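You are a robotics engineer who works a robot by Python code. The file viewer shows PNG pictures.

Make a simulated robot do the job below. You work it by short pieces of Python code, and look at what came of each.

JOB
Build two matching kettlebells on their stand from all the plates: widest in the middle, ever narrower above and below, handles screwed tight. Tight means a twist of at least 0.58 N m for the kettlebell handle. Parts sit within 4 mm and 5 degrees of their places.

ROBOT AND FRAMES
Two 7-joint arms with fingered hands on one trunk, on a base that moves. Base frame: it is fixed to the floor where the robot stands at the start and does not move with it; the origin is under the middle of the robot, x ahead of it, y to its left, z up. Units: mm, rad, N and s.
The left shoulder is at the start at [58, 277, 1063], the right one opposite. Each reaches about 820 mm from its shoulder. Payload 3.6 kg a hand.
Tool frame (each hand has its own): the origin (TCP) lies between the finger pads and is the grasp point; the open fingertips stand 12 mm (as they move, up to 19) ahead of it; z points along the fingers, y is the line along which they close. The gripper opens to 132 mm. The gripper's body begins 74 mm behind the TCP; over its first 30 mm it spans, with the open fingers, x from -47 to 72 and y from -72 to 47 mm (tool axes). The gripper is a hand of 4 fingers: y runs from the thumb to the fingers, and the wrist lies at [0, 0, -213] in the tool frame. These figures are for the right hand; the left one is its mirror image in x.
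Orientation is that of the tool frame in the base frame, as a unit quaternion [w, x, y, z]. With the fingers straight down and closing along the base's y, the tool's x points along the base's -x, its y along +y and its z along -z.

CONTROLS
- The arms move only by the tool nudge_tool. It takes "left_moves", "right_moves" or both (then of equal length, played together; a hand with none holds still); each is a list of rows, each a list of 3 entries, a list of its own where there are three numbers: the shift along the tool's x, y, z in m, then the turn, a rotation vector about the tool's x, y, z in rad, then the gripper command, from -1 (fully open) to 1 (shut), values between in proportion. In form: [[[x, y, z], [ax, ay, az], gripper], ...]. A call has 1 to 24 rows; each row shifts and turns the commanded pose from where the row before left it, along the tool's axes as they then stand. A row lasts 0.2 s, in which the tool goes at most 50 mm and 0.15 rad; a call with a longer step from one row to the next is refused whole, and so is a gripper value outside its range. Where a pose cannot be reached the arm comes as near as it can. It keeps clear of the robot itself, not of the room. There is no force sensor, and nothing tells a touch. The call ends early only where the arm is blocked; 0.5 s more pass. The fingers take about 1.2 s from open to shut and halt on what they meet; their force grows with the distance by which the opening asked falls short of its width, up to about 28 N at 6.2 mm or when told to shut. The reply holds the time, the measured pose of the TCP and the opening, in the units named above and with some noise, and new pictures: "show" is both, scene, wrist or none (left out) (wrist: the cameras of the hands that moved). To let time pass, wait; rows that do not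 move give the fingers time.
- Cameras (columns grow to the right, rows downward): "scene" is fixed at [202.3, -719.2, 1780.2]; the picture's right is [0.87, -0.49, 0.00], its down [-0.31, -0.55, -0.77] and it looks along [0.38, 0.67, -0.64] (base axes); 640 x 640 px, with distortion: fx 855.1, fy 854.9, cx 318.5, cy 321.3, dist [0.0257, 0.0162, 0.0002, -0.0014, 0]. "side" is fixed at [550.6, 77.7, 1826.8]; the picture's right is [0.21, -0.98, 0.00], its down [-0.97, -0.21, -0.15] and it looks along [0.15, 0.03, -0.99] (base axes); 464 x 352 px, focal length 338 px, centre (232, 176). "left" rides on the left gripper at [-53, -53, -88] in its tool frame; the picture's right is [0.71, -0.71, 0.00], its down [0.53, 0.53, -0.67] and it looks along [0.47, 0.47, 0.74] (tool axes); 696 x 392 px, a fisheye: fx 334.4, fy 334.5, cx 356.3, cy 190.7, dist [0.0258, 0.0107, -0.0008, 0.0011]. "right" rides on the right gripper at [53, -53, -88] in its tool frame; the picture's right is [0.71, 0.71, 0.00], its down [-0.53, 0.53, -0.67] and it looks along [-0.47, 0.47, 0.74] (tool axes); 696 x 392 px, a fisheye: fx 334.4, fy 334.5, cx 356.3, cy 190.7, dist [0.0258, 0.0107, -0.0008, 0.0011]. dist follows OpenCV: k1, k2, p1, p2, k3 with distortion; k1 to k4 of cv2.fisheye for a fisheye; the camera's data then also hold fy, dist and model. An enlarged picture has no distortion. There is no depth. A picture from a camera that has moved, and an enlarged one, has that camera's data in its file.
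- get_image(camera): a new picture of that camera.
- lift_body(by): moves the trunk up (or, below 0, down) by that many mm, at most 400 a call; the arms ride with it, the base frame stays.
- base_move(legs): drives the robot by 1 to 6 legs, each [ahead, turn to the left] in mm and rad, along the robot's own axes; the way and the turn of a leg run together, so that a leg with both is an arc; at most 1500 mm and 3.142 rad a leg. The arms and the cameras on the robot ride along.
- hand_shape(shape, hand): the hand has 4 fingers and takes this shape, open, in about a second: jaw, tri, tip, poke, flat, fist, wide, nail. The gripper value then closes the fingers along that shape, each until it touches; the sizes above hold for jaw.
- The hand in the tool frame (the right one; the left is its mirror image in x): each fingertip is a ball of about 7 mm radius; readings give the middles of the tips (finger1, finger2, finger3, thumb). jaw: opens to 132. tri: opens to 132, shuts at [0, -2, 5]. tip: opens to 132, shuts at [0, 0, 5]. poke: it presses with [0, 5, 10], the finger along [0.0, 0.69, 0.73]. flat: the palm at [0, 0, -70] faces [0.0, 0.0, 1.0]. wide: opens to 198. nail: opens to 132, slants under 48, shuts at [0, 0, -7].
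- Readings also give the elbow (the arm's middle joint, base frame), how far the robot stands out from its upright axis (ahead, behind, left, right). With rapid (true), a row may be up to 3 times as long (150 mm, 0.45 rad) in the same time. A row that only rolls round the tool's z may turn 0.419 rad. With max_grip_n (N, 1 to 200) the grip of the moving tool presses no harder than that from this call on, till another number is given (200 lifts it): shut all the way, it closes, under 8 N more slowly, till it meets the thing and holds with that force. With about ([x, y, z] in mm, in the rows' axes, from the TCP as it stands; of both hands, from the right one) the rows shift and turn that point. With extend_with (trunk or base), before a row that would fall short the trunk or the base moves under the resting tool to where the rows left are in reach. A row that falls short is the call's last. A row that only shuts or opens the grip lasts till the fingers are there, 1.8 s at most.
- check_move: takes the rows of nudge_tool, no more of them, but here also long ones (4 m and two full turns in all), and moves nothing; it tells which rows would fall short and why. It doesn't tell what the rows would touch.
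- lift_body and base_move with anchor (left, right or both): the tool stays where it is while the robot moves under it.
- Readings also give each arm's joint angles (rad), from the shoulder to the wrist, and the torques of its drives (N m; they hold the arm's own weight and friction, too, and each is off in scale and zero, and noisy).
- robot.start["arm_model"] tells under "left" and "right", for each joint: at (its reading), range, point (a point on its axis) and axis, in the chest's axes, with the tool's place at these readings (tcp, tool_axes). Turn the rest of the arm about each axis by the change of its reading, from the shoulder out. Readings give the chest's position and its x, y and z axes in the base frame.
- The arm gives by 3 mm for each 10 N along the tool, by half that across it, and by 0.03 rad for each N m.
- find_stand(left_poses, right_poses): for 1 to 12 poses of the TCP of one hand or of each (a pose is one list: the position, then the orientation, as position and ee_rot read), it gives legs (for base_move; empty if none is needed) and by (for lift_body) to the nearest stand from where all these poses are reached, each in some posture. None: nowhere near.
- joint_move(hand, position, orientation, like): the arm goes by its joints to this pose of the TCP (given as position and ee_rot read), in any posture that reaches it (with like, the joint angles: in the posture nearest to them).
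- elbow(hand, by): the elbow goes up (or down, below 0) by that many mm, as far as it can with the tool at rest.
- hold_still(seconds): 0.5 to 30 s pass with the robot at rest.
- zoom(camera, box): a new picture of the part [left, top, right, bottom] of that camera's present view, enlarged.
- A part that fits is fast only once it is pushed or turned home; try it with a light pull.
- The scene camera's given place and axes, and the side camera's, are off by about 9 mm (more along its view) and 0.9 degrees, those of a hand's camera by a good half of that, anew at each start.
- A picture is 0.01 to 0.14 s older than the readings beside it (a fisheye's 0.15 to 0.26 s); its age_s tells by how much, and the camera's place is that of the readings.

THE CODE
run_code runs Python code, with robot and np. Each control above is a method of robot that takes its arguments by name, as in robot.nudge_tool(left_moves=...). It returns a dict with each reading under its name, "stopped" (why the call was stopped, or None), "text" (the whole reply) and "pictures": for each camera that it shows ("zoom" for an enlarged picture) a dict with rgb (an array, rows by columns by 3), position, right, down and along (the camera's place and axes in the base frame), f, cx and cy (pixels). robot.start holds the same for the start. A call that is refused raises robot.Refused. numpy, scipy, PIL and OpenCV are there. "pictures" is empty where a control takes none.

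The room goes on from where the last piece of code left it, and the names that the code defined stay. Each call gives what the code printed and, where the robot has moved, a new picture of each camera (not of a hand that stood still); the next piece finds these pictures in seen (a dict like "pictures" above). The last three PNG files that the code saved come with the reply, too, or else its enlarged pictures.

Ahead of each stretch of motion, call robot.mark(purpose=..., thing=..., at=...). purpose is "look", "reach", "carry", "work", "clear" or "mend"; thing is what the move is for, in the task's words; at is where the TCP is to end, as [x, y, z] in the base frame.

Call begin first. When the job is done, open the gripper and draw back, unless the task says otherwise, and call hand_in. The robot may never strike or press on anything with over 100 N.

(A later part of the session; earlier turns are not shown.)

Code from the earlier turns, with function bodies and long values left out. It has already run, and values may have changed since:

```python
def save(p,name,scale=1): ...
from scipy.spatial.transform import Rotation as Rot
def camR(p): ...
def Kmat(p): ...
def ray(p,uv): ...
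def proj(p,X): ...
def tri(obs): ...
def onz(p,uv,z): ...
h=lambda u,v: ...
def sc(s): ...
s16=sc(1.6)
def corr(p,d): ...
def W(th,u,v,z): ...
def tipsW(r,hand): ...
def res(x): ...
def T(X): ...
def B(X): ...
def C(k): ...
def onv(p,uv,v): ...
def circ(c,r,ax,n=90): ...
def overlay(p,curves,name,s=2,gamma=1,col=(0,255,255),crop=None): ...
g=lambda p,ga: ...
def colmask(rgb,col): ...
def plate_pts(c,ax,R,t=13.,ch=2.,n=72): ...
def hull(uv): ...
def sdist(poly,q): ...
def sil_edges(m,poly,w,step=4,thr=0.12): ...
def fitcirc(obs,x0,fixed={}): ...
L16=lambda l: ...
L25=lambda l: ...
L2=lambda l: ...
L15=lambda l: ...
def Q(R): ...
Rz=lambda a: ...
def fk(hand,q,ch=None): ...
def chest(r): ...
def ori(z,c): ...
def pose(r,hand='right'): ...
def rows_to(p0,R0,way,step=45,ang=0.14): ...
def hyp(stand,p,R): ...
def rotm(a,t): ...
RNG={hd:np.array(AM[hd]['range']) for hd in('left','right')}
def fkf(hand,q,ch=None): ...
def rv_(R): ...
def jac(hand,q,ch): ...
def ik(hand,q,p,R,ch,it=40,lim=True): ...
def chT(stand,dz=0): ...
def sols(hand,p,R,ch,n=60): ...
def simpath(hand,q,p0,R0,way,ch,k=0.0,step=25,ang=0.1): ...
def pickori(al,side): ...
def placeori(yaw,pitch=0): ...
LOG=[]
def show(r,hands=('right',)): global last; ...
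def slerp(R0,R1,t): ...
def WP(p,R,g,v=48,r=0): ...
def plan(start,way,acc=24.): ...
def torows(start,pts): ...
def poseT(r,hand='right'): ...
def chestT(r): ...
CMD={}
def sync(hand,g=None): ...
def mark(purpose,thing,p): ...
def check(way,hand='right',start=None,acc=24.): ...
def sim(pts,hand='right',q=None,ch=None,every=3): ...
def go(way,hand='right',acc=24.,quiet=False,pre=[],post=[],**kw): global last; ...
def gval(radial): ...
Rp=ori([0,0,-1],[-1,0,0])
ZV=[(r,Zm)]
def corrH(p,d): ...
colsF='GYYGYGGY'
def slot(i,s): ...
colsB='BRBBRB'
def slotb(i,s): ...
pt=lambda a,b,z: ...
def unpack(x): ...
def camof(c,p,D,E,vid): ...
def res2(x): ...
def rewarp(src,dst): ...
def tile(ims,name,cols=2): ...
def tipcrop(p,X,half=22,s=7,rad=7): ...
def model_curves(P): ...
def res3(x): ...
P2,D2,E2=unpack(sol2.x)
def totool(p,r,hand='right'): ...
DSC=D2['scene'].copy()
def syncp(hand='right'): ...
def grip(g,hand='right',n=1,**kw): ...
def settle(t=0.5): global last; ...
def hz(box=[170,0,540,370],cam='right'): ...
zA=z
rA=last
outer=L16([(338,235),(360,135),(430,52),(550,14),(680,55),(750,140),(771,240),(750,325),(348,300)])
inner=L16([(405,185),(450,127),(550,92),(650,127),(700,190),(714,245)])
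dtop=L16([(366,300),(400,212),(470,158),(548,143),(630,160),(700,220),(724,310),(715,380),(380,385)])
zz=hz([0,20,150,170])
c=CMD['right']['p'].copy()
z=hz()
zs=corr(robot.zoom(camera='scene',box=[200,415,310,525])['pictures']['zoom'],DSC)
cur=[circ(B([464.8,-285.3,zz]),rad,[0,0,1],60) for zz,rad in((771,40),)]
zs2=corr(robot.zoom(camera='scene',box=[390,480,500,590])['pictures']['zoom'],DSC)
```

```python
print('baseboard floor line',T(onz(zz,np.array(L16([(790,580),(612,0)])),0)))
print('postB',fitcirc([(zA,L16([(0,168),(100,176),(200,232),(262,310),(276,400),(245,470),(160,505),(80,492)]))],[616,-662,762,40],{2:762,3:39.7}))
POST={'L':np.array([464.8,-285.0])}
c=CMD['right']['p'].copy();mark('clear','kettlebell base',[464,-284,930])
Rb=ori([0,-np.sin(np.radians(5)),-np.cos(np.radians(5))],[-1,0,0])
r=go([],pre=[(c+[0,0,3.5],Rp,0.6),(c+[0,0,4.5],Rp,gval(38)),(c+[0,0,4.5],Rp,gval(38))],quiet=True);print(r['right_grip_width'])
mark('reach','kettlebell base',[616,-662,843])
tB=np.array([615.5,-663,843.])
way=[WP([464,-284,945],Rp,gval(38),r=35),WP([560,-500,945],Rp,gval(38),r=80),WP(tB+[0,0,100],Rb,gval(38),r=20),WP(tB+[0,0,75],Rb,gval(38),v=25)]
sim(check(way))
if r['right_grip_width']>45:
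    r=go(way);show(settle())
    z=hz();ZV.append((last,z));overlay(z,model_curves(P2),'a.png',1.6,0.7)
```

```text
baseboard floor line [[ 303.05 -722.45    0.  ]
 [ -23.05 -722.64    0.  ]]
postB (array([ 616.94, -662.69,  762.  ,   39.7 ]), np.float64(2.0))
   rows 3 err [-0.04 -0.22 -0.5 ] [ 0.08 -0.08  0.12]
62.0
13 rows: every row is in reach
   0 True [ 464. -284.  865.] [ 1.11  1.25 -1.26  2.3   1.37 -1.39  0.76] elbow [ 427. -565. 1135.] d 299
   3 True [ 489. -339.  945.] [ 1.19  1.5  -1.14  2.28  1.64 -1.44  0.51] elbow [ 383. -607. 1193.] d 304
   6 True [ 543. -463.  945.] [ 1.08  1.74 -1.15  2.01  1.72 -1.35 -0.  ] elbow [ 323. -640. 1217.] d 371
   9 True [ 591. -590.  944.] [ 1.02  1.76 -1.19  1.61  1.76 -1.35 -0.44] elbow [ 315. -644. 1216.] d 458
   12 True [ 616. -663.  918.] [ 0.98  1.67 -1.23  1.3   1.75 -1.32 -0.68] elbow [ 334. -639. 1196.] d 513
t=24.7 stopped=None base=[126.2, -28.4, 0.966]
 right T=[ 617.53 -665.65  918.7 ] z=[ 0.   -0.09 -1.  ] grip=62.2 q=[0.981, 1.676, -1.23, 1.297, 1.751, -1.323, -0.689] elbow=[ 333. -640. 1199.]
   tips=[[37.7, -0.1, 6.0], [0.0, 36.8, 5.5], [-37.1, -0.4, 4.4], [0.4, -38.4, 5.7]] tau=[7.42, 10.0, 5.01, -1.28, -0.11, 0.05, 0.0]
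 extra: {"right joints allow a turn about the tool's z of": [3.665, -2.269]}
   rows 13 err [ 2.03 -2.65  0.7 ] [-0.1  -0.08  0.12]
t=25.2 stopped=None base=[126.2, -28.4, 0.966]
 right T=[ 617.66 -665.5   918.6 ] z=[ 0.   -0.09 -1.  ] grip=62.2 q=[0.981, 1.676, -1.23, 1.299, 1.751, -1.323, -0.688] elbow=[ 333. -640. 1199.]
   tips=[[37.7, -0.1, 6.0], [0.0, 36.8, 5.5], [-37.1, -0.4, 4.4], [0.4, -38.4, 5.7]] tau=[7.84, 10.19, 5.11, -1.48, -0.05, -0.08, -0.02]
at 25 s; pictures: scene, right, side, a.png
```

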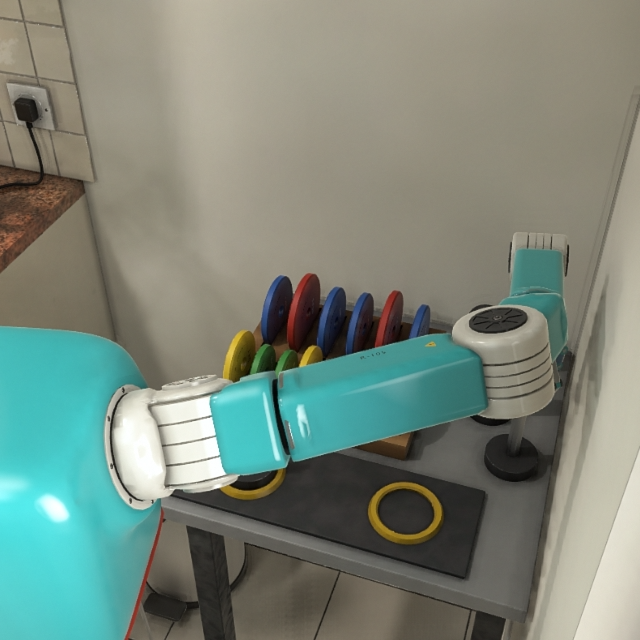

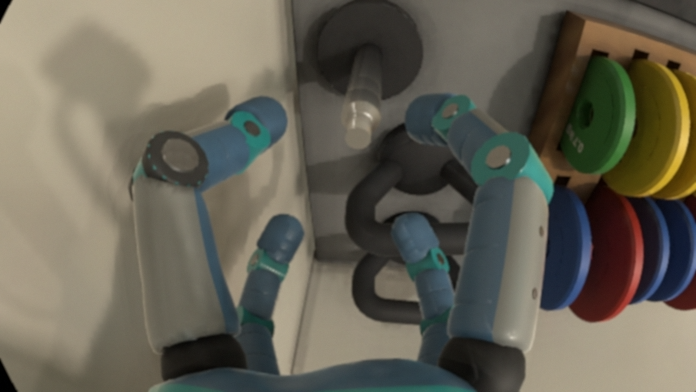

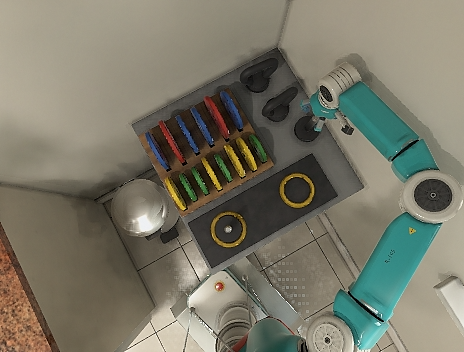

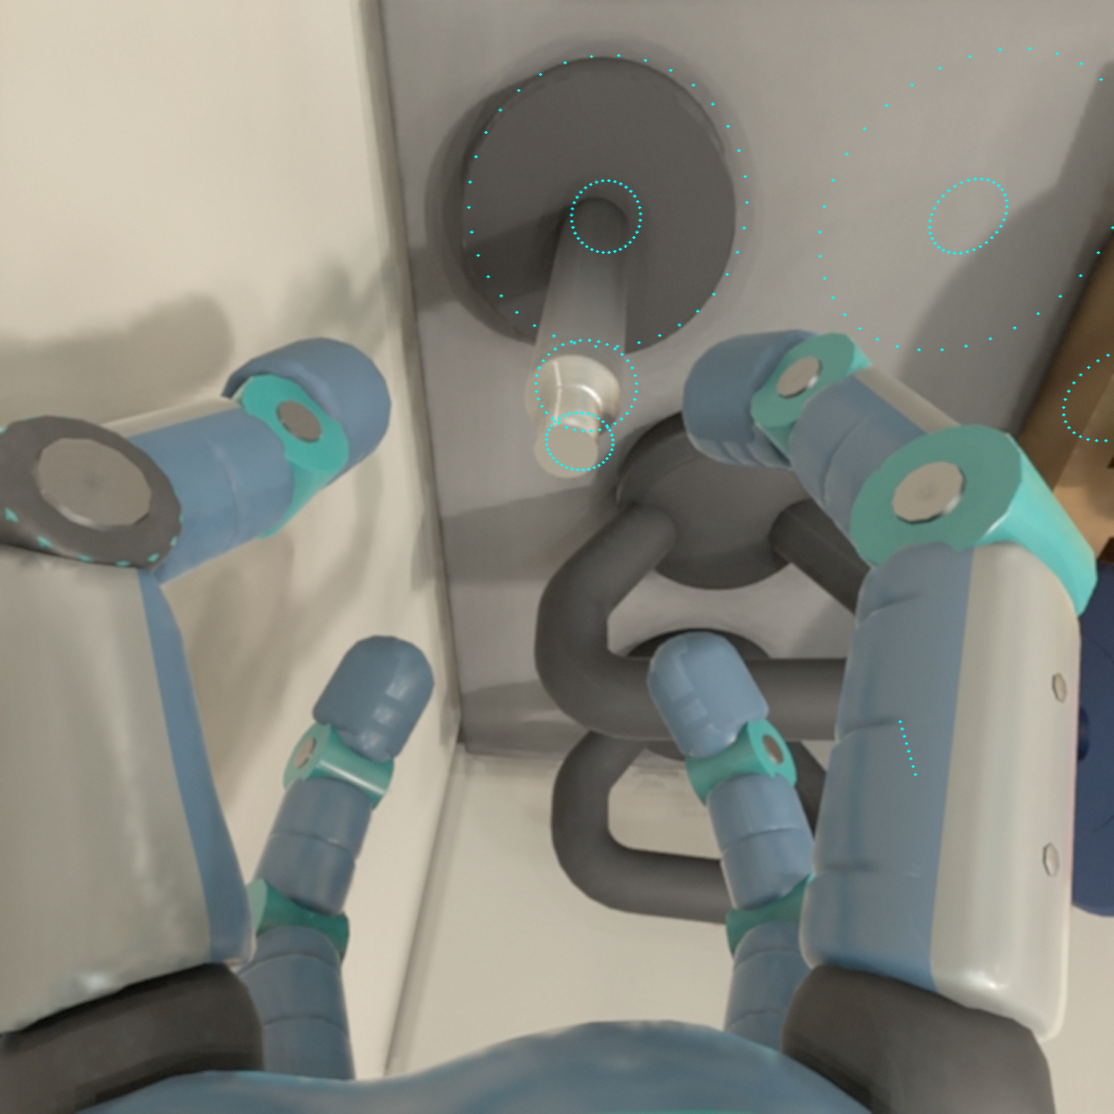

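```python
tb=T(onz(z,s16(566,449),882));print(tb,fitcirc([(z,L16([(461,200),(485,125),(540,75),(700,120),(736,215),(710,300),(650,348),(500,320)]))],[616,-662,762,40],{2:762}))
tB=np.array([tb[0]-0.5,tb[1]+0.3,842.]);syncp();mark('reach','kettlebell base',tB)
r=go([WP(tB,Rb,gval(38),v=35)])
if r['stopped'] is None and np.linalg.norm(poseT(r)[0]-tB)<3:
    r=grip(1.0);gB=poseT(r)[0].copy()
    z=hz();zB=z;ZV.append((last,z));overlay(z,[],'a.png',1.6,0.7)
```

```text
[ 617.87 -664.55  882.  ] (array([ 619.71, -665.16,  762.  ,   40.89]), np.float64(1.2))
t=26.5 stopped=None base=[126.2, -28.4, 0.966]
 right T=[ 614.69 -662.36  841.  ] z=[ 0.   -0.09 -1.  ] grip=62.2 q=[0.857, 1.585, -1.258, 1.267, 1.73, -1.157, -0.668] elbow=[ 345. -635. 1164.]
   tips=[[37.7, -0.1, 6.0], [0.0, 36.8, 5.5], [-37.1, -0.4, 4.4], [0.4, -38.4, 5.7]] tau=[7.91, 11.12, 5.28, -1.45, -0.07, -0.01, 0.06]
 extra: {"right joints allow a turn about the tool's z of": [3.665, -2.269]}
   rows 4 err [-2.67  1.88 -1.  ] [-0.1  -0.08  0.12]
at 27 s; pictures: scene, right, side
```

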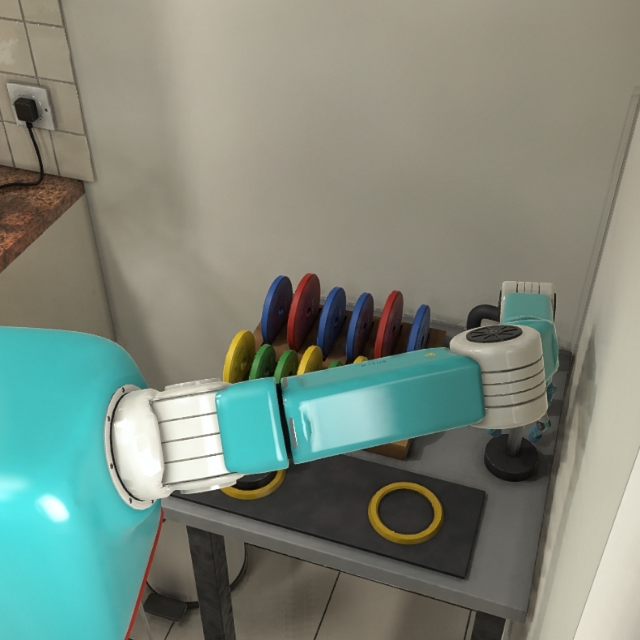

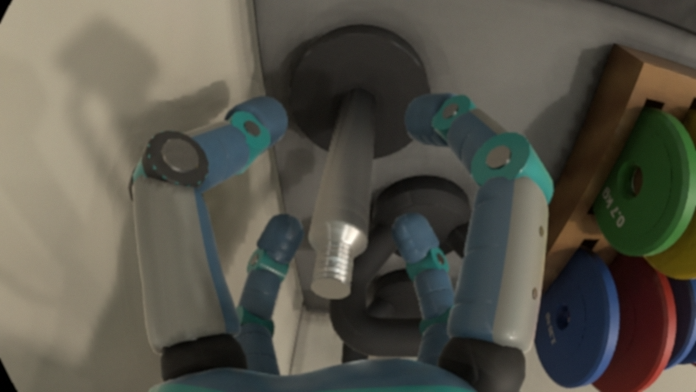

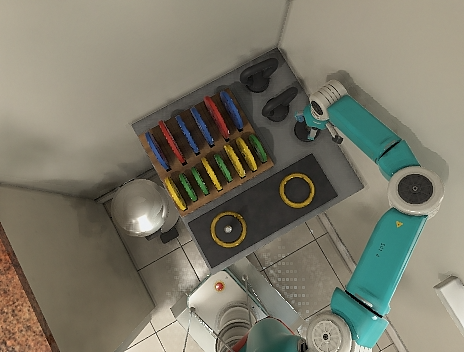

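```python
z=hz();ZV.append((last,z));overlay(z,[circ(B([617.9,-664.5,zz]),rad,[0,0,1],40) for zz,rad in((762,40),(762,10),(862,10),(882,6))],'a.png',1.6,0.7)
for hd,c,r_ in LOG:
    p,R=poseT(r_);f=fkf('right',r_['right_joint angles'],chestT(r_))[0];print(c['p'],'meas-cmd',p-c['p'],'meas-fk',p-f,'chest',T(r_['chest position']))
```

```text
[ 520. -375. 1015.] meas-cmd [-4.15  0.63  1.9 ] meas-fk [ 0.48 -0.32 -1.2 ] chest [  81.53 -104.45 1136.9 ]
[ 613. -561.  935.] meas-cmd [-2.34  1.12  3.2 ] meas-fk [ 1.35  0.79 -2.11] chest [  81.39 -104.46 1136.8 ]
[ 612.3 -560.9  843. ] meas-cmd [ 1.74  0.32 -1.2 ] meas-fk [ 1.94 -0.47 -2.71] chest [  81.54 -104.59 1136.8 ]
[ 612.3 -560.9  843. ] meas-cmd [ 0.89 -0.8  -2.2 ] meas-fk [ 0.97 -0.77 -3.69] chest [  81.69 -104.72 1136.8 ]
[ 463.5 -285.   868. ] meas-cmd [ 1.26 -1.04 -0.3 ] meas-fk [ 0.33 -0.03 -2.79] chest [  83.39 -105.82 1140.5 ]
[ 463.6 -283.7  844.5] meas-cmd [ 1.1  -0.29  5.1 ] meas-fk [ 0.77  0.   -2.38] chest [  83.02 -105.63 1140.7 ]
[ 463.6 -283.7  849. ] meas-cmd [-0.04 -0.22 -0.5 ] meas-fk [ 0.18 -0.4  -1.17] chest [  82.38 -104.4  1139.8 ]
[ 615.5 -663.   918. ] meas-cmd [ 2.03 -2.65  0.7 ] meas-fk [ 1.06 -0.24 -3.39] chest [  82.22 -105.19 1141.5 ]
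[ 617.37 -664.25  842.  ] meas-cmd [-2.67  1.88 -1.  ] meas-fk [ 0.48  0.55 -3.86] chest [  82.36 -105.18 1141.5 ]
at 27 s; pictures: a.png
```

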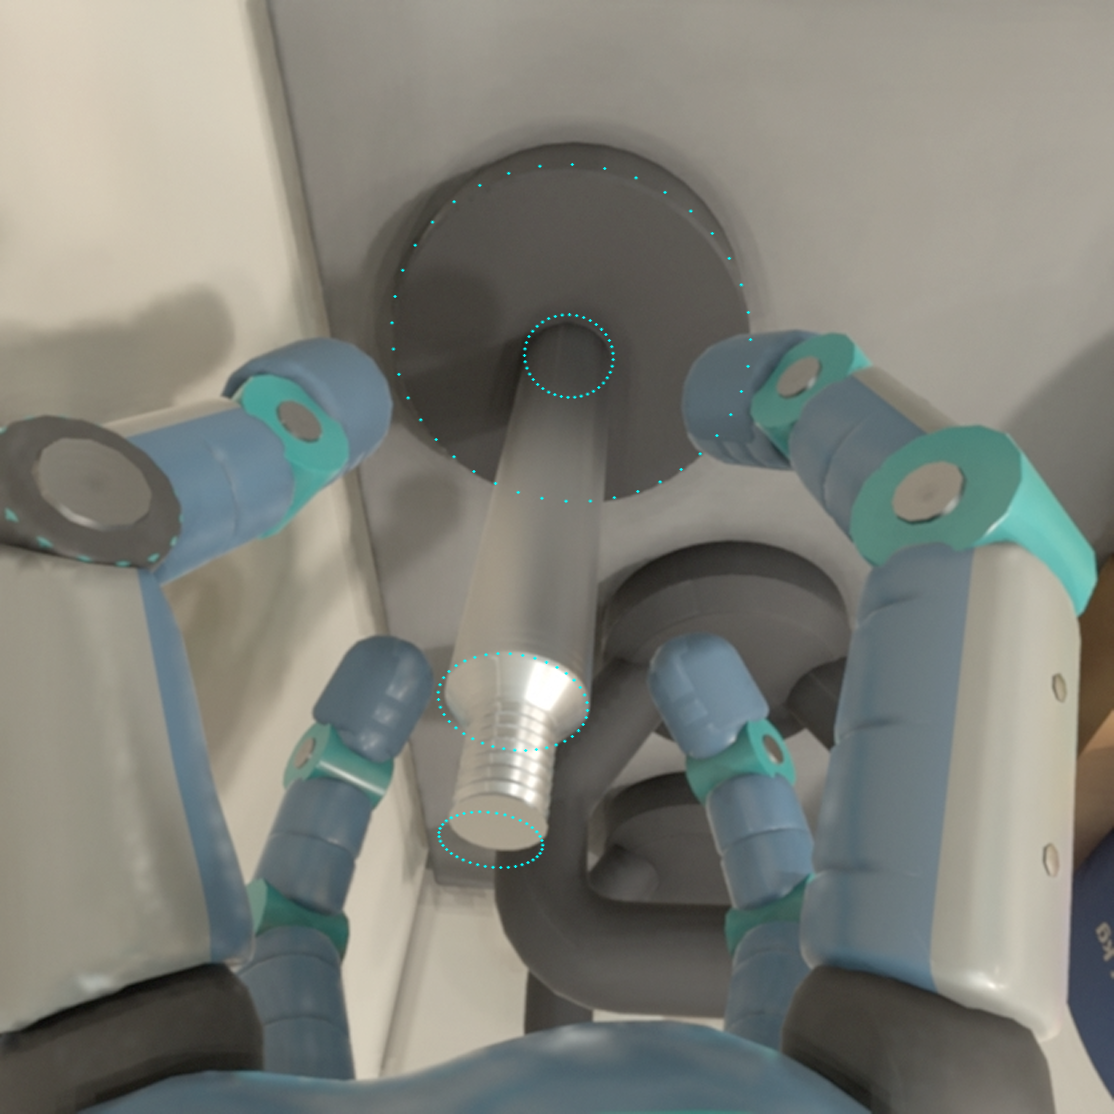

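```python
c=CMD['right']['p'].copy()+[2.8,-2.2,0.5]
r=go([],pre=[(c,Rb,gval(28)),(c,Rb,1.0)]);gB=poseT(r)[0].copy();CMD['right']['p']=CMD['right']['p']+0.6*(gB-CMD['right']['p'])
print(gB)
if 12<r['right_grip_width']<20:
    mark('carry','kettlebell base',[464.5,-534,850])
    way=[WP(gB+[-2,4,48],Rb,1,v=30,r=25),WP([464.5,-533.5,895],Rb,1,v=42,r=25),WP([464.5,-533.5,869],Rb,1,v=15)]
    sim(check(way))
    r=go(way);show(settle())
    z=hz();ZV.append((last,z));overlay(z,model_curves(P2),'a.png',1.6,0.7)
```

```text
t=28.8 stopped=None base=[126.2, -28.4, 0.966]
 right T=[ 615.34 -664.66  841.6 ] z=[ 0.   -0.09 -1.  ] grip=15.3 q=[0.859, 1.578, -1.257, 1.248, 1.733, -1.162, -0.681] elbow=[ 347. -640. 1165.]
   tips=[[12.8, 0.4, 4.5], [0.0, 14.4, 5.5], [-14.0, 0.4, 4.7], [-0.1, -11.3, 3.7]] tau=[7.89, 11.38, 5.15, -1.63, -0.19, 0.08, -0.07]
 extra: {"right joints allow a turn about the tool's z of": [3.665, -2.269]}
   rows 2 err [-4.83  1.79 -0.9 ] [-0.1  -0.08  0.12]
[ 615.34 -664.66  841.6 ]
8 rows: every row is in reach
   0 True [ 616. -664.  860.] [ 0.88  1.6  -1.25  1.27  1.74 -1.2  -0.68] elbow [ 344. -637. 1172.] d 519
   3 True [ 542. -600.  892.] [ 0.87  1.85 -1.24  1.8   1.69 -1.15 -0.36] elbow [ 289. -654. 1225.] d 419
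   6 True [ 464. -534.  882.] [ 0.83  1.96 -1.26  2.21  1.55 -1.07 -0.02] elbow [ 263. -656. 1247.] d 322
   7 True [ 464. -534.  869.] [ 0.81  1.93 -1.28  2.2   1.51 -1.04  0.  ] elbow [ 269. -657. 1240.] d 324
t=31.7 stopped=None base=[126.2, -28.4, 0.966]
 right T=[ 466.56 -531.44  868.4 ] z=[ 0.   -0.09 -1.  ] grip=15.9 q=[0.771, 1.932, -1.229, 2.204, 1.515, -1.051, 0.005] elbow=[ 270. -658. 1238.]
   tips=[[12.8, 0.4, 4.5], [0.0, 16.4, 5.3], [-13.3, -0.3, 5.2], [-0.1, -9.5, 3.3]] tau=[7.27, 11.01, 7.22, -1.07, -0.12, -0.25, -0.04]
 extra: {"right joints allow a turn about the tool's z of": [2.967, -2.967]}
   rows 8 err [ 2.06  2.06 -0.6 ] [ 0.06 -0.08  0.01]
t=32.2 stopped=None base=[126.2, -28.4, 0.966]
 right T=[ 466.56 -531.44  868.4 ] z=[ 0.   -0.09 -1.  ] grip=16.0 q=[0.771, 1.932, -1.229, 2.204, 1.515, -1.051, 0.005] elbow=[ 270. -658. 1238.]
   tips=[[12.8, 0.4, 4.5], [0.0, 16.4, 5.3], [-12.7, -0.3, 4.0], [-0.3, -11.1, 2.5]] tau=[6.99, 10.85, 7.08, -0.97, -0.09, -0.2, 0.02]
at 32 s; pictures: scene, right, side, a.png
```

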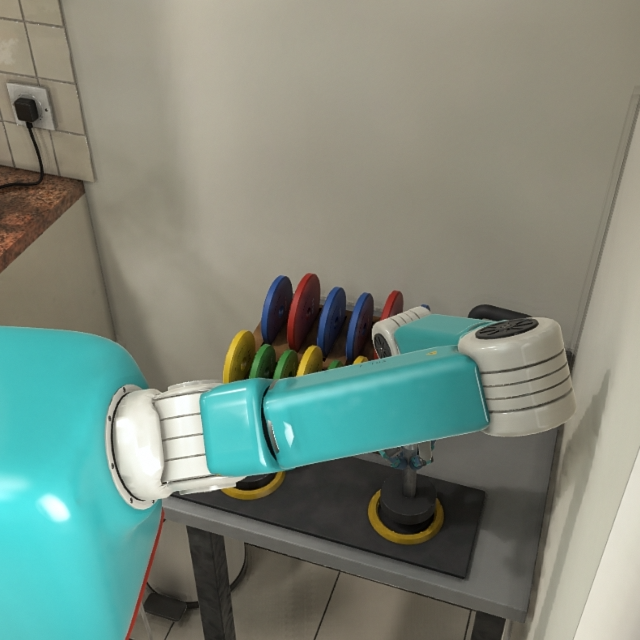

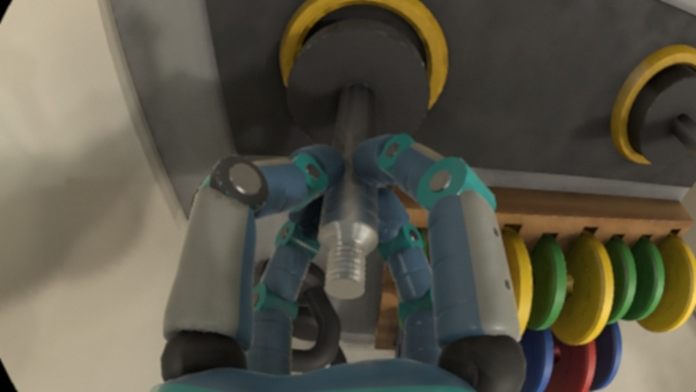

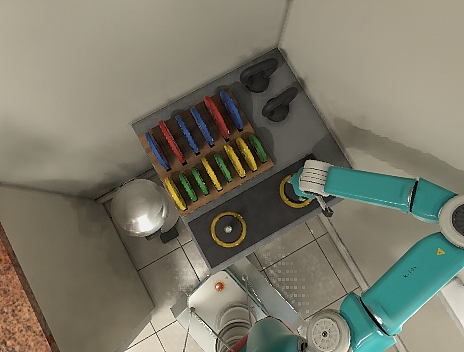

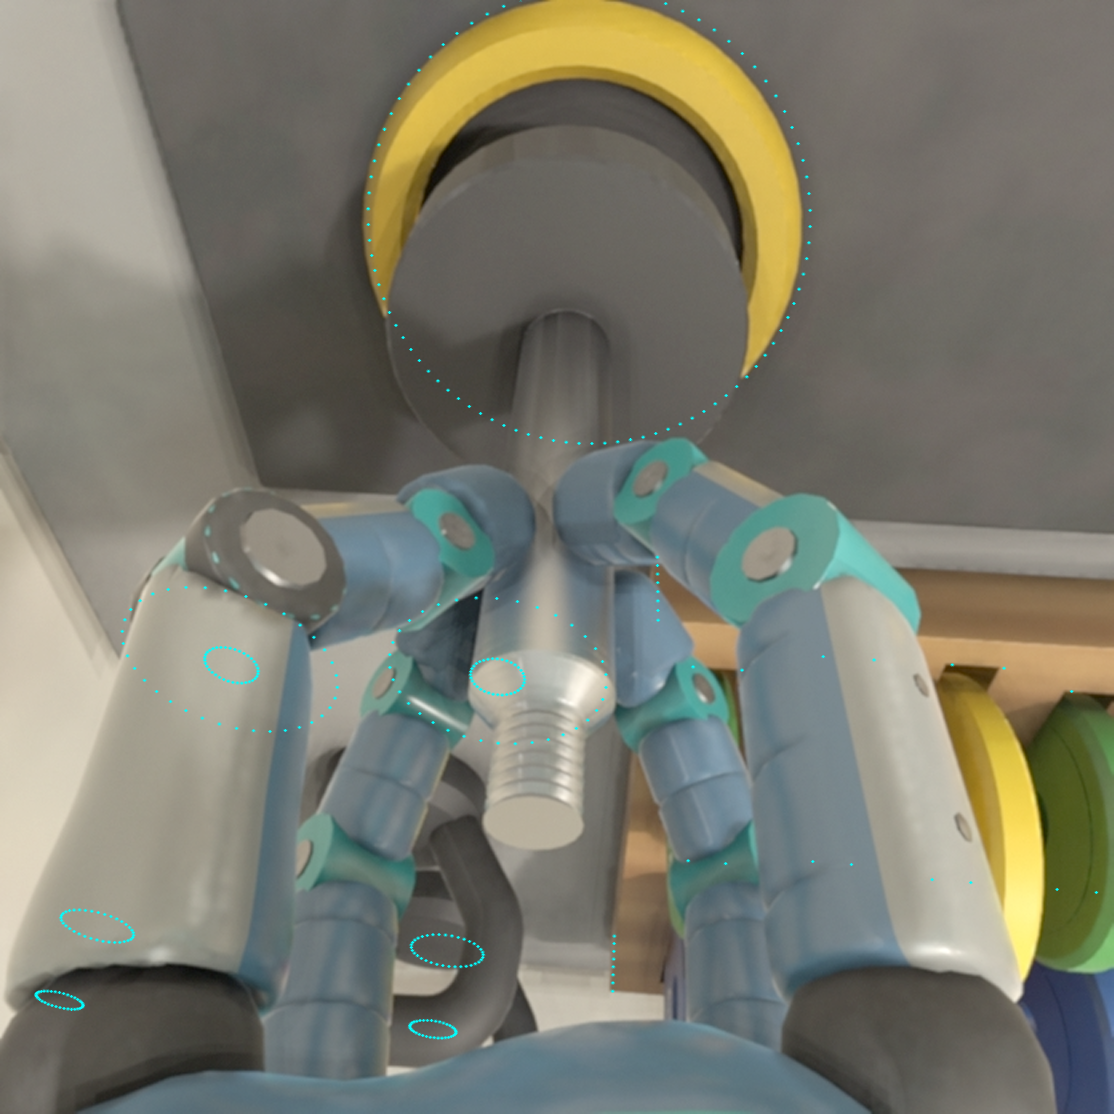

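```python
outer=L16([(364,210),(385,112),(450,35),(700,30),(770,110),(802,220),(785,310),(375,290)])
inner=L16([(425,185),(470,117),(570,79),(670,104),(725,170),(743,245)])
print('outer',fitcirc([(z,outer)],[463,-534,750,56],{2:750.3}),'inner',fitcirc([(z,inner)],[463,-534,753,42],{2:753}))
dtop=L16([(388,325),(420,228),(490,171),(570,157),(650,180),(720,245),(747,330),(730,405),(405,405)])
print('disc top',fitcirc([(z,dtop)],[463,-534,790,40],{3:39.7}));print('disc bottom',fitcirc([(z,L16([(430,200),(480,147),(570,126),(650,145),(710,200)]))],[463,-534,769.5,40],{2:769.5,3:40}))
print('post top',fitcirc([(z,L16([(483,820),(500,801),(533,794),(568,805),(583,825),(566,843),(533,849),(498,840)]))],[463,-534,910,6],{3:6}))
print('shoulder',fitcirc([(z,L16([(469,695),(490,665),(543,653),(597,671),(617,703)]))],[463,-534,890,10],{3:10}))
```

```text
outer (array([ 463.39, -535.06,  750.3 ,   55.08]), np.float64(0.5)) inner (array([ 464.05, -535.07,  753.  ,   41.08]), np.float64(0.4))
disc top (array([ 469.11, -535.37,  791.51,   39.7 ]), np.float64(0.6))
disc bottom (array([ 468.61, -535.7 ,  769.5 ,   40.  ]), np.float64(0.4))
post top (array([ 472.94, -530.27,  905.43,    6.  ]), np.float64(0.4))
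shoulder (array([ 471.67, -530.62,  888.2 ,   10.  ]), np.float64(0.1))
at 32 s; pictures: none, as the robot has not moved
```

```python
Rb2=ori([0,-np.sin(np.radians(2.6)),-np.cos(np.radians(2.6))],[-1,0,0])
c=CMD['right']['p'].copy();mark('carry','kettlebell base',[461.5,-534.7,850])
r=go([WP(c+[-5,-3.3,-6],Rb2,1,v=6,r=2),WP(c+[-5,-3.3,-21],Rb2,1,v=6)]);show(settle())
z=hz();ZV.append((last,z));overlay(z,model_curves(P2),'a.png',1.6,0.7)
zs=corr(robot.zoom(camera='scene',box=[350,445,460,555])['pictures']['zoom'],DSC);overlay(zs,[circ(B([464,-535,771]),40,[0,0,1],60)],'b.png',1.6,0.6)
```

```text
t=33.7 stopped=None base=[126.2, -28.4, 0.966]
 right T=[ 461.05 -534.98  850.4 ] z=[ 0.   -0.05 -1.  ] grip=16.0 q=[0.731, 1.927, -1.264, 2.183, 1.513, -0.96, -0.028] elbow=[ 269. -659. 1238.]
   tips=[[12.8, 0.4, 4.5], [0.0, 16.4, 5.3], [-12.7, -0.3, 4.0], [-0.3, -11.1, 2.5]] tau=[5.96, 9.59, 6.28, 0.03, 0.05, 0.36, -0.08]
 extra: {"right joints allow a turn about the tool's z of": [2.967, -2.967]}
   rows 5 err [1.55 1.82 2.4 ] [-0.15 -0.25  0.01]
t=34.2 stopped=None base=[126.2, -28.4, 0.966]
 right T=[ 460.96 -534.77  850.4 ] z=[ 0.   -0.05 -1.  ] grip=16.0 q=[0.731, 1.929, -1.264, 2.183, 1.513, -0.96, -0.028] elbow=[ 270. -657. 1236.]
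   tips=[[13.1, -0.2, 4.1], [0.7, 15.2, 5.5], [-12.7, -0.3, 4.0], [-0.3, -11.1, 2.5]] tau=[6.11, 10.19, 6.15, -0.06, 0.21, 0.23, -0.07]
at 34 s; pictures: scene, right, side, a.png, b.png
```

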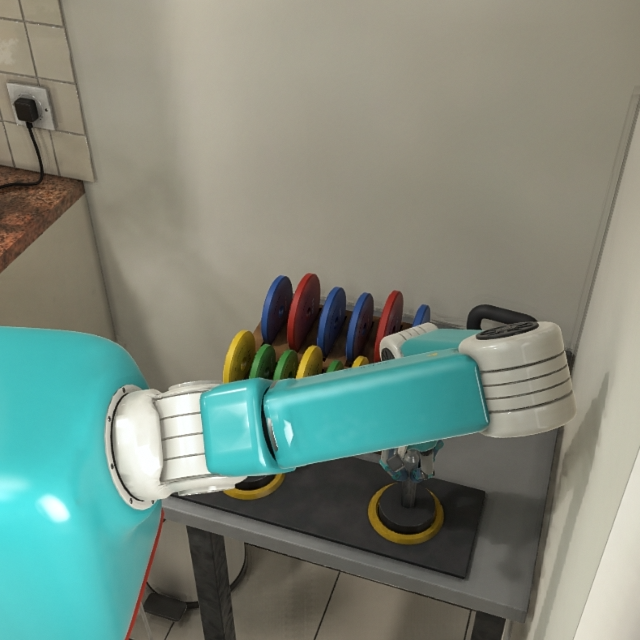

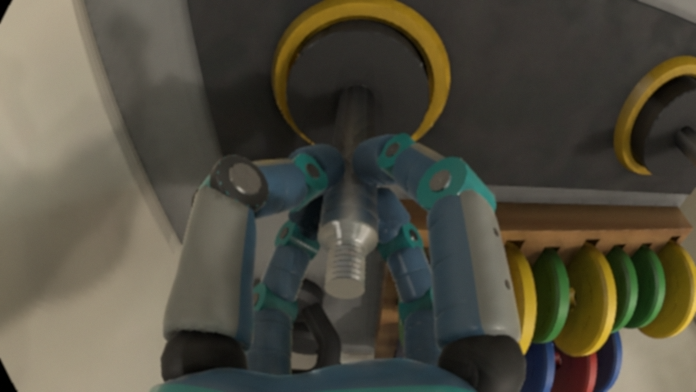

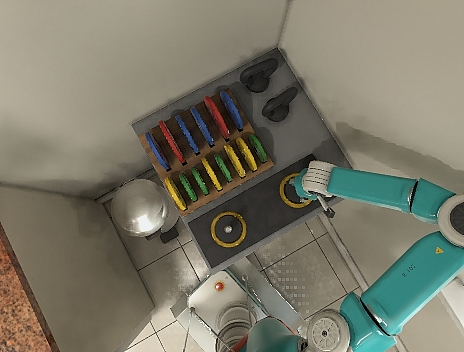

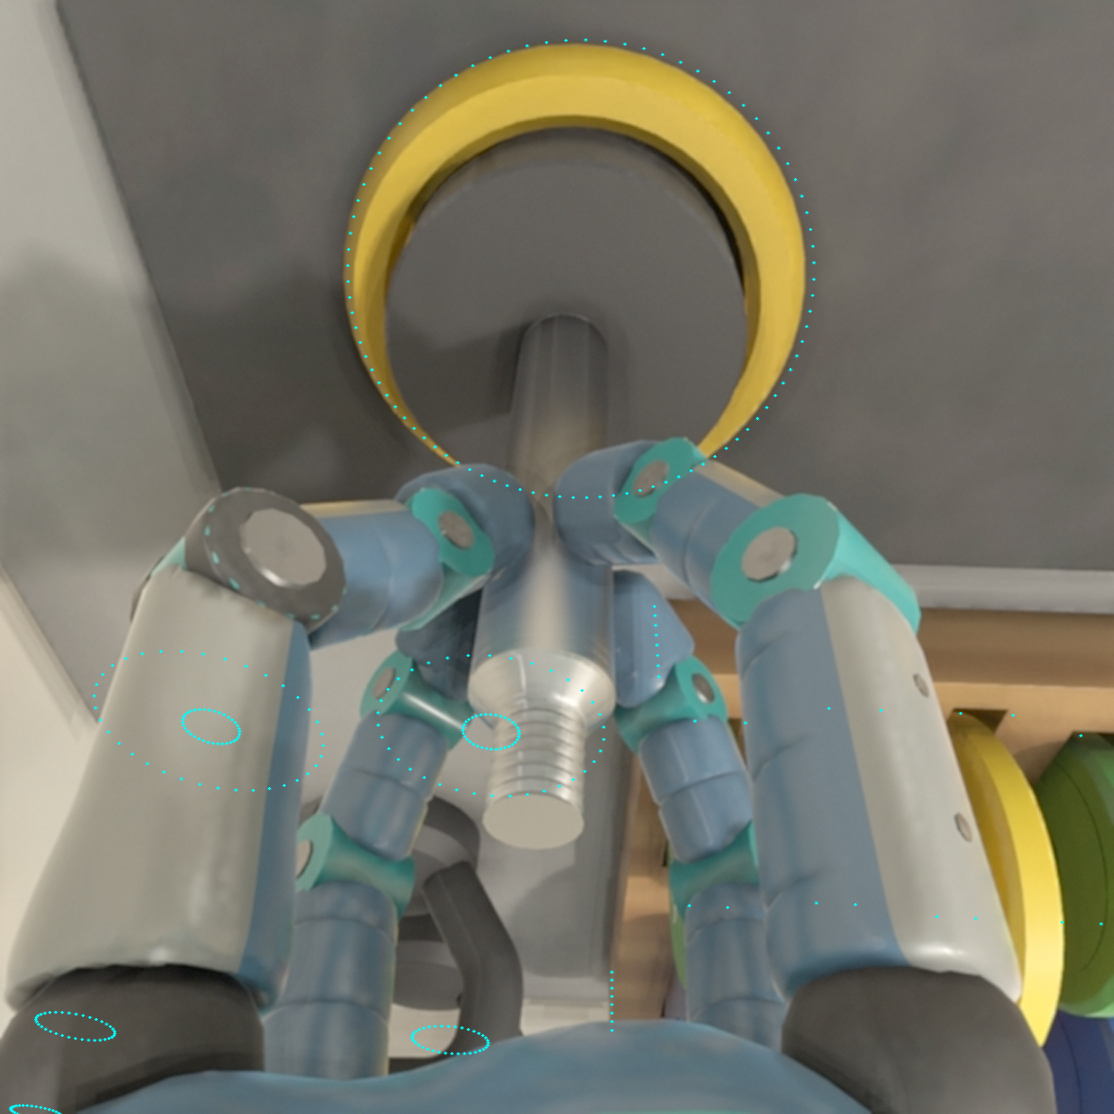

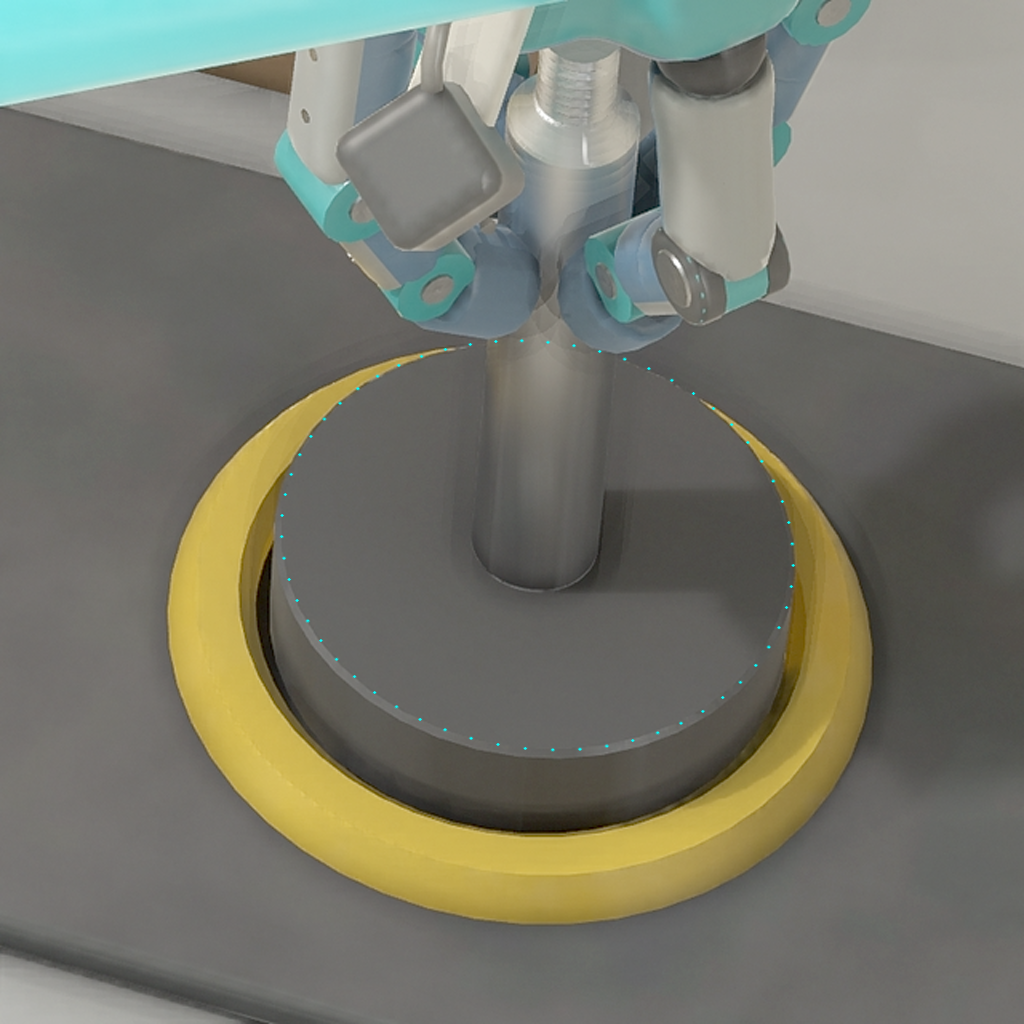

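```python
POST['R']=np.array([464.0,-535.2])
c=totool(corrH(dict(zA),np.zeros(6)),rA)
print([(c['position']+ray(c,uv)*(-w-c['position'][1])/ray(c,uv)[1]) for uv,w in zip([s16(777,549),s16(657,472)],(9,8))])
FR=[15,38,53,72];PIP=np.array([[38.5,-34.5],[51.8,-36.7],[57.8,-38.6],[57.7,-40.5]]);DIP=np.array([[26,-7],[46,-8.8],[58,-10.5],[67,-14.8]])
def fingers(rad):
    "sample balls (tool frame): centres, radii"
    pip=np.array([np.interp(rad,FR,PIP[:,i]) for i in(0,1)]);dip=np.array([np.interp(rad,FR,DIP[:,i]) for i in(0,1)])
    ch=[np.array([33,-78.]),pip,dip,np.array([rad,5.])];rr=[10.5,10,8.8,7.5];pts=[];rs=[]
    for k in range(3):
        for t in np.linspace(0,1,7): pts.append(ch[k]+(ch[k+1]-ch[k])*t);rs.append(rr[k]+(rr[k+1]-rr[k])*t)
    pts=np.array(pts);out=[]
    for d in([1,0],[0,1],[-1,0],[0,-1]): out.append(np.c_[np.outer(pts[:,0],d),pts[:,1]])
    out=np.vstack(out);rs=np.tile(rs,4)
    body=np.array([[0,0,-112.],[0,0,-150],[0,0,-190],[0,0,-213],[53,-53,-94],[38,-38,-105]]+[[24*a,24*b,-92] for a,b in([1,0],[0,1],[-1,0],[0,-1])])
    return np.vstack([out,body]),np.r_[rs,[42,42,45,55,19,12],[21]*4]
def dcyl(X,c,ax,R,t):
    d=X-c;a=d@ax;rr=np.linalg.norm(d-np.outer(a,ax),axis=1);da=np.abs(a)-t/2;dr=rr-R
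    return np.minimum(np.maximum(da,dr),0)+np.hypot(np.maximum(da,0),np.maximum(dr,0))
RAD=dict(G=46.,Y=54.,B=62.,R=70.);TK=14.
PL={}
for i,cn in enumerate(colsF): PL['F%d'%i]=dict(col=cn,c=np.array([634.,-484.5+40.8*i,749.5+RAD[cn]]))
for i,cn in enumerate(colsB): PL['B%d'%i]=dict(col=cn,c=np.array([774.7,-472.3+51.9*i,749.5+RAD[cn]]))
def pickpose(k,al,side,beta,lever):
    "beta>0: wrist leans to -v. lever: tip line to plate centre"
    a=np.radians(al);b=np.radians(beta);z0=np.array([np.sin(a),0,-np.cos(a)]);z=z0*np.cos(b)+np.array([0,1,0])*np.sin(b)
    return PL[k]['c']-z0*lever-z*5,ori(z,[0,side,0]),z0
def clear(k,present,p,R,rad):
    X,rs=fingers(rad);X=p+X@R.T;ey=np.array([0,1.,0])
    o={j:(dcyl(X,PL[j]['c'],ey,RAD[PL[j]['col']],TK-1)-rs).min() for j in present}
    oth={j:v for j,v in o.items() if j!=k};j=min(oth,key=oth.get) if oth else None
    return round(o[k],1),j,round(oth[j],1) if j else 99,round((X[:,2]-rs).min()-773.7,1)
ORDER=[('F0','R'),('F7','R'),('F6','L'),('F1','L'),('B0','R'),('B5','L'),('B1','R'),('B4','L'),('B2','R'),('B3','L'),('F2','R'),('F3','R'),('F4','L'),('F5','L')]
present=list(PL)
for k,tg in ORDER:
    s=''
    fs={'F0':1,'F7':-1,'F6':-1,'F1':1,'B0':1,'B5':-1,'B1':1,'B4':-1,'B2':1,'B3':0,'F2':1,'F3':1,'F4':1,'F5':0}[k]
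    for beta in (0,6,12):
        for lever in (22,28):
            p,R,z0=pickpose(k,42,-1,beta*fs,lever);s+=' b%d l%d %s'%(beta,lever,[x if isinstance(x,str) or x is None else float(x) for x in clear(k,present,p,R,26)])
    print(k,PL[k]['col'],s);present.remove(k)
```

```text
[array([ 39.95,  -9.  , -34.64]), array([28.05, -8.  , -8.98])]
F0 G  b0 l22 [4.4, 'F1', -4.8, 18.3] b0 l28 [4.4, 'F1', -3.5, 22.8] b6 l22 [4.3, 'F1', -1.2, 16.9] b6 l28 [4.3, 'F1', -0.2, 21.4] b12 l22 [4.0, 'F1', 2.6, 15.5] b12 l28 [4.0, 'F1', 3.0, 20.0]
F7 Y  b0 l22 [4.4, 'F6', -0.0, 26.3] b0 l28 [4.4, 'F6', 1.5, 30.8] b6 l22 [4.3, 'F6', 2.0, 24.9] b6 l28 [4.3, 'F6', 3.9, 29.4] b12 l22 [4.0, 'F6', 4.2, 23.5] b12 l28 [4.0, 'F6', 6.0, 28.0]
F6 G  b0 l22 [4.4, 'F5', -0.8, 18.3] b0 l28 [4.4, 'F5', 0.6, 22.8] b6 l22 [4.3, 'F5', 1.7, 16.9] b6 l28 [4.3, 'F5', 2.6, 21.4] b12 l22 [4.0, 'F5', 3.6, 15.5] b12 l28 [4.0, 'F5', 5.0, 20.0]
F1 Y  b0 l22 [4.4, 'F2', -3.1, 26.3] b0 l28 [4.4, 'F2', -1.6, 30.8] b6 l22 [4.3, 'F2', 0.2, 24.9] b6 l28 [4.3, 'F2', 1.1, 29.4] b12 l22 [4.0, 'F2', 3.2, 23.5] b12 l28 [4.0, 'F2', 3.6, 28.0]
B0 B  b0 l22 [4.4, 'B1', 3.7, 34.3] b0 l28 [4.4, 'B1', 3.7, 38.8] b6 l22 [4.3, 'B1', 8.1, 32.9] b6 l28 [4.3, 'B1', 8.1, 37.4] b12 l22 [4.0, 'B1', 12.8, 31.5] b12 l28 [4.0, 'B1', 13.0, 36.0]
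B5 B  b0 l22 [4.4, 'B4', 3.7, 34.3] b0 l28 [4.4, 'B4', 3.7, 38.8] b6 l22 [4.3, 'B4', 8.1, 32.9] b6 l28 [4.3, 'B4', 8.1, 37.4] b12 l22 [4.0, 'B4', 12.8, 31.5] b12 l28 [4.0, 'B4', 13.0, 36.0]
B1 R  b0 l22 [4.4, 'B2', 6.4, 42.3] b0 l28 [4.4, 'B2', 7.8, 46.8] b6 l22 [4.3, 'B2', 10.3, 40.9] b6 l28 [4.3, 'B2', 11.3, 45.4] b12 l22 [4.0, 'B2', 13.8, 39.5] b12 l28 [4.0, 'B2', 14.3, 44.0]
B4 R  b0 l22 [4.4, 'B3', 6.4, 42.3] b0 l28 [4.4, 'B3', 7.8, 46.8] b6 l22 [4.3, 'B3', 10.3, 40.9] b6 l28 [4.3, 'B3', 11.3, 45.4] b12 l22 [4.0, 'B3', 13.8, 39.5] b12 l28 [4.0, 'B3', 14.3, 44.0]
B2 B  b0 l22 [4.4, 'B3', 5.4, 34.3] b0 l28 [4.4, 'B3', 6.8, 38.8] b6 l22 [4.3, 'B3', 9.8, 32.9] b6 l28 [4.3, 'B3', 10.6, 37.4] b12 l22 [4.0, 'B3', 13.7, 31.5] b12 l28 [4.0, 'B3', 14.1, 36.0]
B3 B  b0 l22 [4.4, 'F4', 22.6, 34.3] b0 l28 [4.4, 'F4', 22.3, 38.8] b6 l22 [4.4, 'F4', 22.6, 34.3] b6 l28 [4.4, 'F4', 22.3, 38.8] b12 l22 [4.4, 'F4', 22.6, 34.3] b12 l28 [4.4, 'F4', 22.3, 38.8]
F2 Y  b0 l22 [4.4, 'F3', -0.0, 26.3] b0 l28 [4.4, 'F3', 1.5, 30.8] b6 l22 [4.3, 'F3', 2.0, 24.9] b6 l28 [4.3, 'F3', 3.9, 29.4] b12 l22 [4.0, 'F3', 4.2, 23.5] b12 l28 [4.0, 'F3', 6.0, 28.0]
F3 G  b0 l22 [4.4, 'F4', -4.8, 18.3] b0 l28 [4.4, 'F4', -3.5, 22.8] b6 l22 [4.3, 'F4', -1.2, 16.9] b6 l28 [4.3, 'F4', -0.2, 21.4] b12 l22 [4.0, 'F4', 2.6, 15.5] b12 l28 [4.0, 'F4', 3.0, 20.0]
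F4 Y  b0 l22 [4.4, 'F5', -0.0, 26.3] b0 l28 [4.4, 'F5', 1.5, 30.8] b6 l22 [4.3, 'F5', 2.0, 24.9] b6 l28 [4.3, 'F5', 3.9, 29.4] b12 l22 [4.0, 'F5', 4.2, 23.5] b12 l28 [4.0, 'F5', 6.0, 28.0]
F5 G  b0 l22 [4.4, None, 99.0, 18.3] b0 l28 [4.4, None, 99.0, 22.8] b6 l22 [4.4, None, 99.0, 18.3] b6 l28 [4.4, None, 99.0, 22.8] b12 l22 [4.4, None, 99.0, 18.3] b12 l28 [4.4, None, 99.0, 22.8]
at 34 s; pictures: none, as the robot has not moved
```

```python
BETA={'F0':11,'F7':-6,'F6':-8,'F1':9,'B0':0,'B5':0,'B1':0,'B4':0,'B2':0,'B3':0,'F2':6,'F3':11,'F4':6,'F5':0}
YAW={'R':0,'L':40}
def cycle(k,tg,n,al,side=1,yaw=None):
    R_=RAD[PL[k]['col']];lever=23;p,Rk,z0=pickpose(k,al,side,BETA[k],lever);pitch=BETA[k]*side+4
    Rl=placeori(YAW[tg] if yaw is None else yaw[tg],pitch);d=Rl[:,2]*[1,1,0];d/=np.linalg.norm(d)
    l=np.r_[POST[tg],0]-d*(lever+5);zrel=770+14*n+30
    up=(930 if k[0]=='F' else 965)-PL[k]['c'][2]
    return [WP(p-z0*(R_+5)+[0,0,45],Rk,0,r=30),WP(p-z0*(R_-5),Rk,0,r=10),WP(p,Rk,0),WP(p+[0,0,up],Rk,0,r=30),WP(l+[0,0,915],Rl,0),WP(l+[0,0,zrel],Rl,0),WP(l+[0,0,zrel]-d*(R_-5),Rl,0,r=15),WP(l+[0,0,935]-d*(R_-10),Rl,0,r=30)]
def swivel(q,p,R,ch,dz):
    z0=fkf('right',q,ch)[2][3][2]
    for _ in range(200):
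        tcp,Rt,pts,J=jac('right',q,ch);n=np.linalg.svd(J)[2][-1];d=fkf('right',q+1e-3*n,ch)[2][3][2]-pts[3][2]
        if abs(pts[3][2]-(z0+dz))<4: break
        q2,ok,_=ik('right',q+0.04*n*np.sign(d*dz),p,R,ch)
        if not ok: break
        q=q2
    return q
def chstand(u,v,hd,dz):
    Rs=Rz(np.radians(hd));pitch=max(0.0335-0.0005*dz,0);return Rs@np.array([6-0.1*dz,0,1138+dz])+[u,v,0],Rs@Rot.from_euler('y',pitch).as_matrix()
def simall(ch,edz,al=42,side=1,yaw=None,verbose=False,order=ORDER):
    q=np.array(last['right_joint angles']);st=WP([520,-500,950],Rp,0)
    q,ok,_=ik('right',q,st['p'],st['R'],ch);q=swivel(q,st['p'],st['R'],ch,edz);cnt={'L':0,'R':0};lo,hi=RNG['right'].T;res=[]
    for k,tg in order:
        way=cycle(k,tg,cnt[tg],al,side,yaw);cnt[tg]+=1;pts=plan(st,way);st=way[-1];E=[];Qs=[];bad=0;dd=[]
        for p,R,g in pts:
            q,ok,P_=ik('right',q,p,R,ch);bad+=not ok;E.append(P_[3]);Qs.append(q);dd.append(np.linalg.norm(P_[5]-P_[1]))
        E=np.array(E);Qs=np.array(Qs);res.append((bad,E[:,1].min(),np.minimum(Qs-lo,hi-Qs).min(0),np.abs(np.diff(Qs,axis=0)).max()))
        if verbose: print(k,tg,'rows',len(pts),'bad',bad,'elbow',E.min(0).round(),E.max(0).round(),'d',round(min(dd)),round(max(dd)),'margin',res[-1][2],'dq %.2f'%res[-1][3])
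    return sum(r[0] for r in res),round(min(r[1] for r in res)),np.min([r[2] for r in res],0),round(max(r[3] for r in res),2)
for nm,ch in [('stay+70',chstand(76,-105,14,70)),('turn-5',chstand(78,-92,-5,0)),('turn-5+40',chstand(78,-92,-5,40))]:
    for edz in (-150,-280):
        for side in (1,-1): print(nm,edz,side,simall(ch,edz,side=side,order=ORDER[:6]))
```

```text
stay+70 -150 1 (0, -655, array([0.4 , 0.  , 1.55, 0.02, 0.5 , 0.31, 1.89]), np.float64(0.32))
stay+70 -150 -1 (0, -686, array([0.07, 0.06, 1.58, 0.01, 0.  , 0.29, 0.  ]), np.float64(0.59))
stay+70 -280 1 (0, -618, array([0.4 , 0.  , 1.33, 0.02, 0.7 , 0.01, 1.89]), np.float64(0.3))
stay+70 -280 -1 (0, -686, array([0.05, 0.  , 1.58, 0.01, 0.  , 0.02, 0.  ]), np.float64(0.59))
turn-5 -150 1 (0, -613, array([0.81, 0.  , 1.77, 0.02, 0.84, 0.02, 1.64]), np.float64(0.23))
turn-5 -150 -1 (70, -684, array([0.52, 0.  , 1.69, 0.  , 0.  , 0.02, 0.5 ]), np.float64(2.81))
turn-5 -280 1 (0, -613, array([0.81, 0.  , 1.77, 0.02, 0.84, 0.02, 1.64]), np.float64(0.23))
turn-5 -280 -1 (70, -684, array([0.52, 0.  , 1.69, 0.  , 0.  , 0.02, 0.5 ]), np.float64(2.81))
turn-5+40 -150 1 (0, -594, array([0.82, 0.  , 1.71, 0.13, 0.87, 0.02, 1.79]), np.float64(0.27))
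turn-5+40 -150 -1 (0, -687, array([0.57, 0.24, 1.24, 0.07, 0.42, 0.02, 0.53]), np.float64(0.54))
turn-5+40 -280 1 (0, -594, array([0.82, 0.  , 1.71, 0.13, 0.87, 0.02, 1.79]), np.float64(0.27))
turn-5+40 -280 -1 (0, -687, array([0.57, 0.24, 1.24, 0.07, 0.42, 0.02, 0.53]), np.float64(0.54))
at 34 s; pictures: none, as the robot has not moved
```

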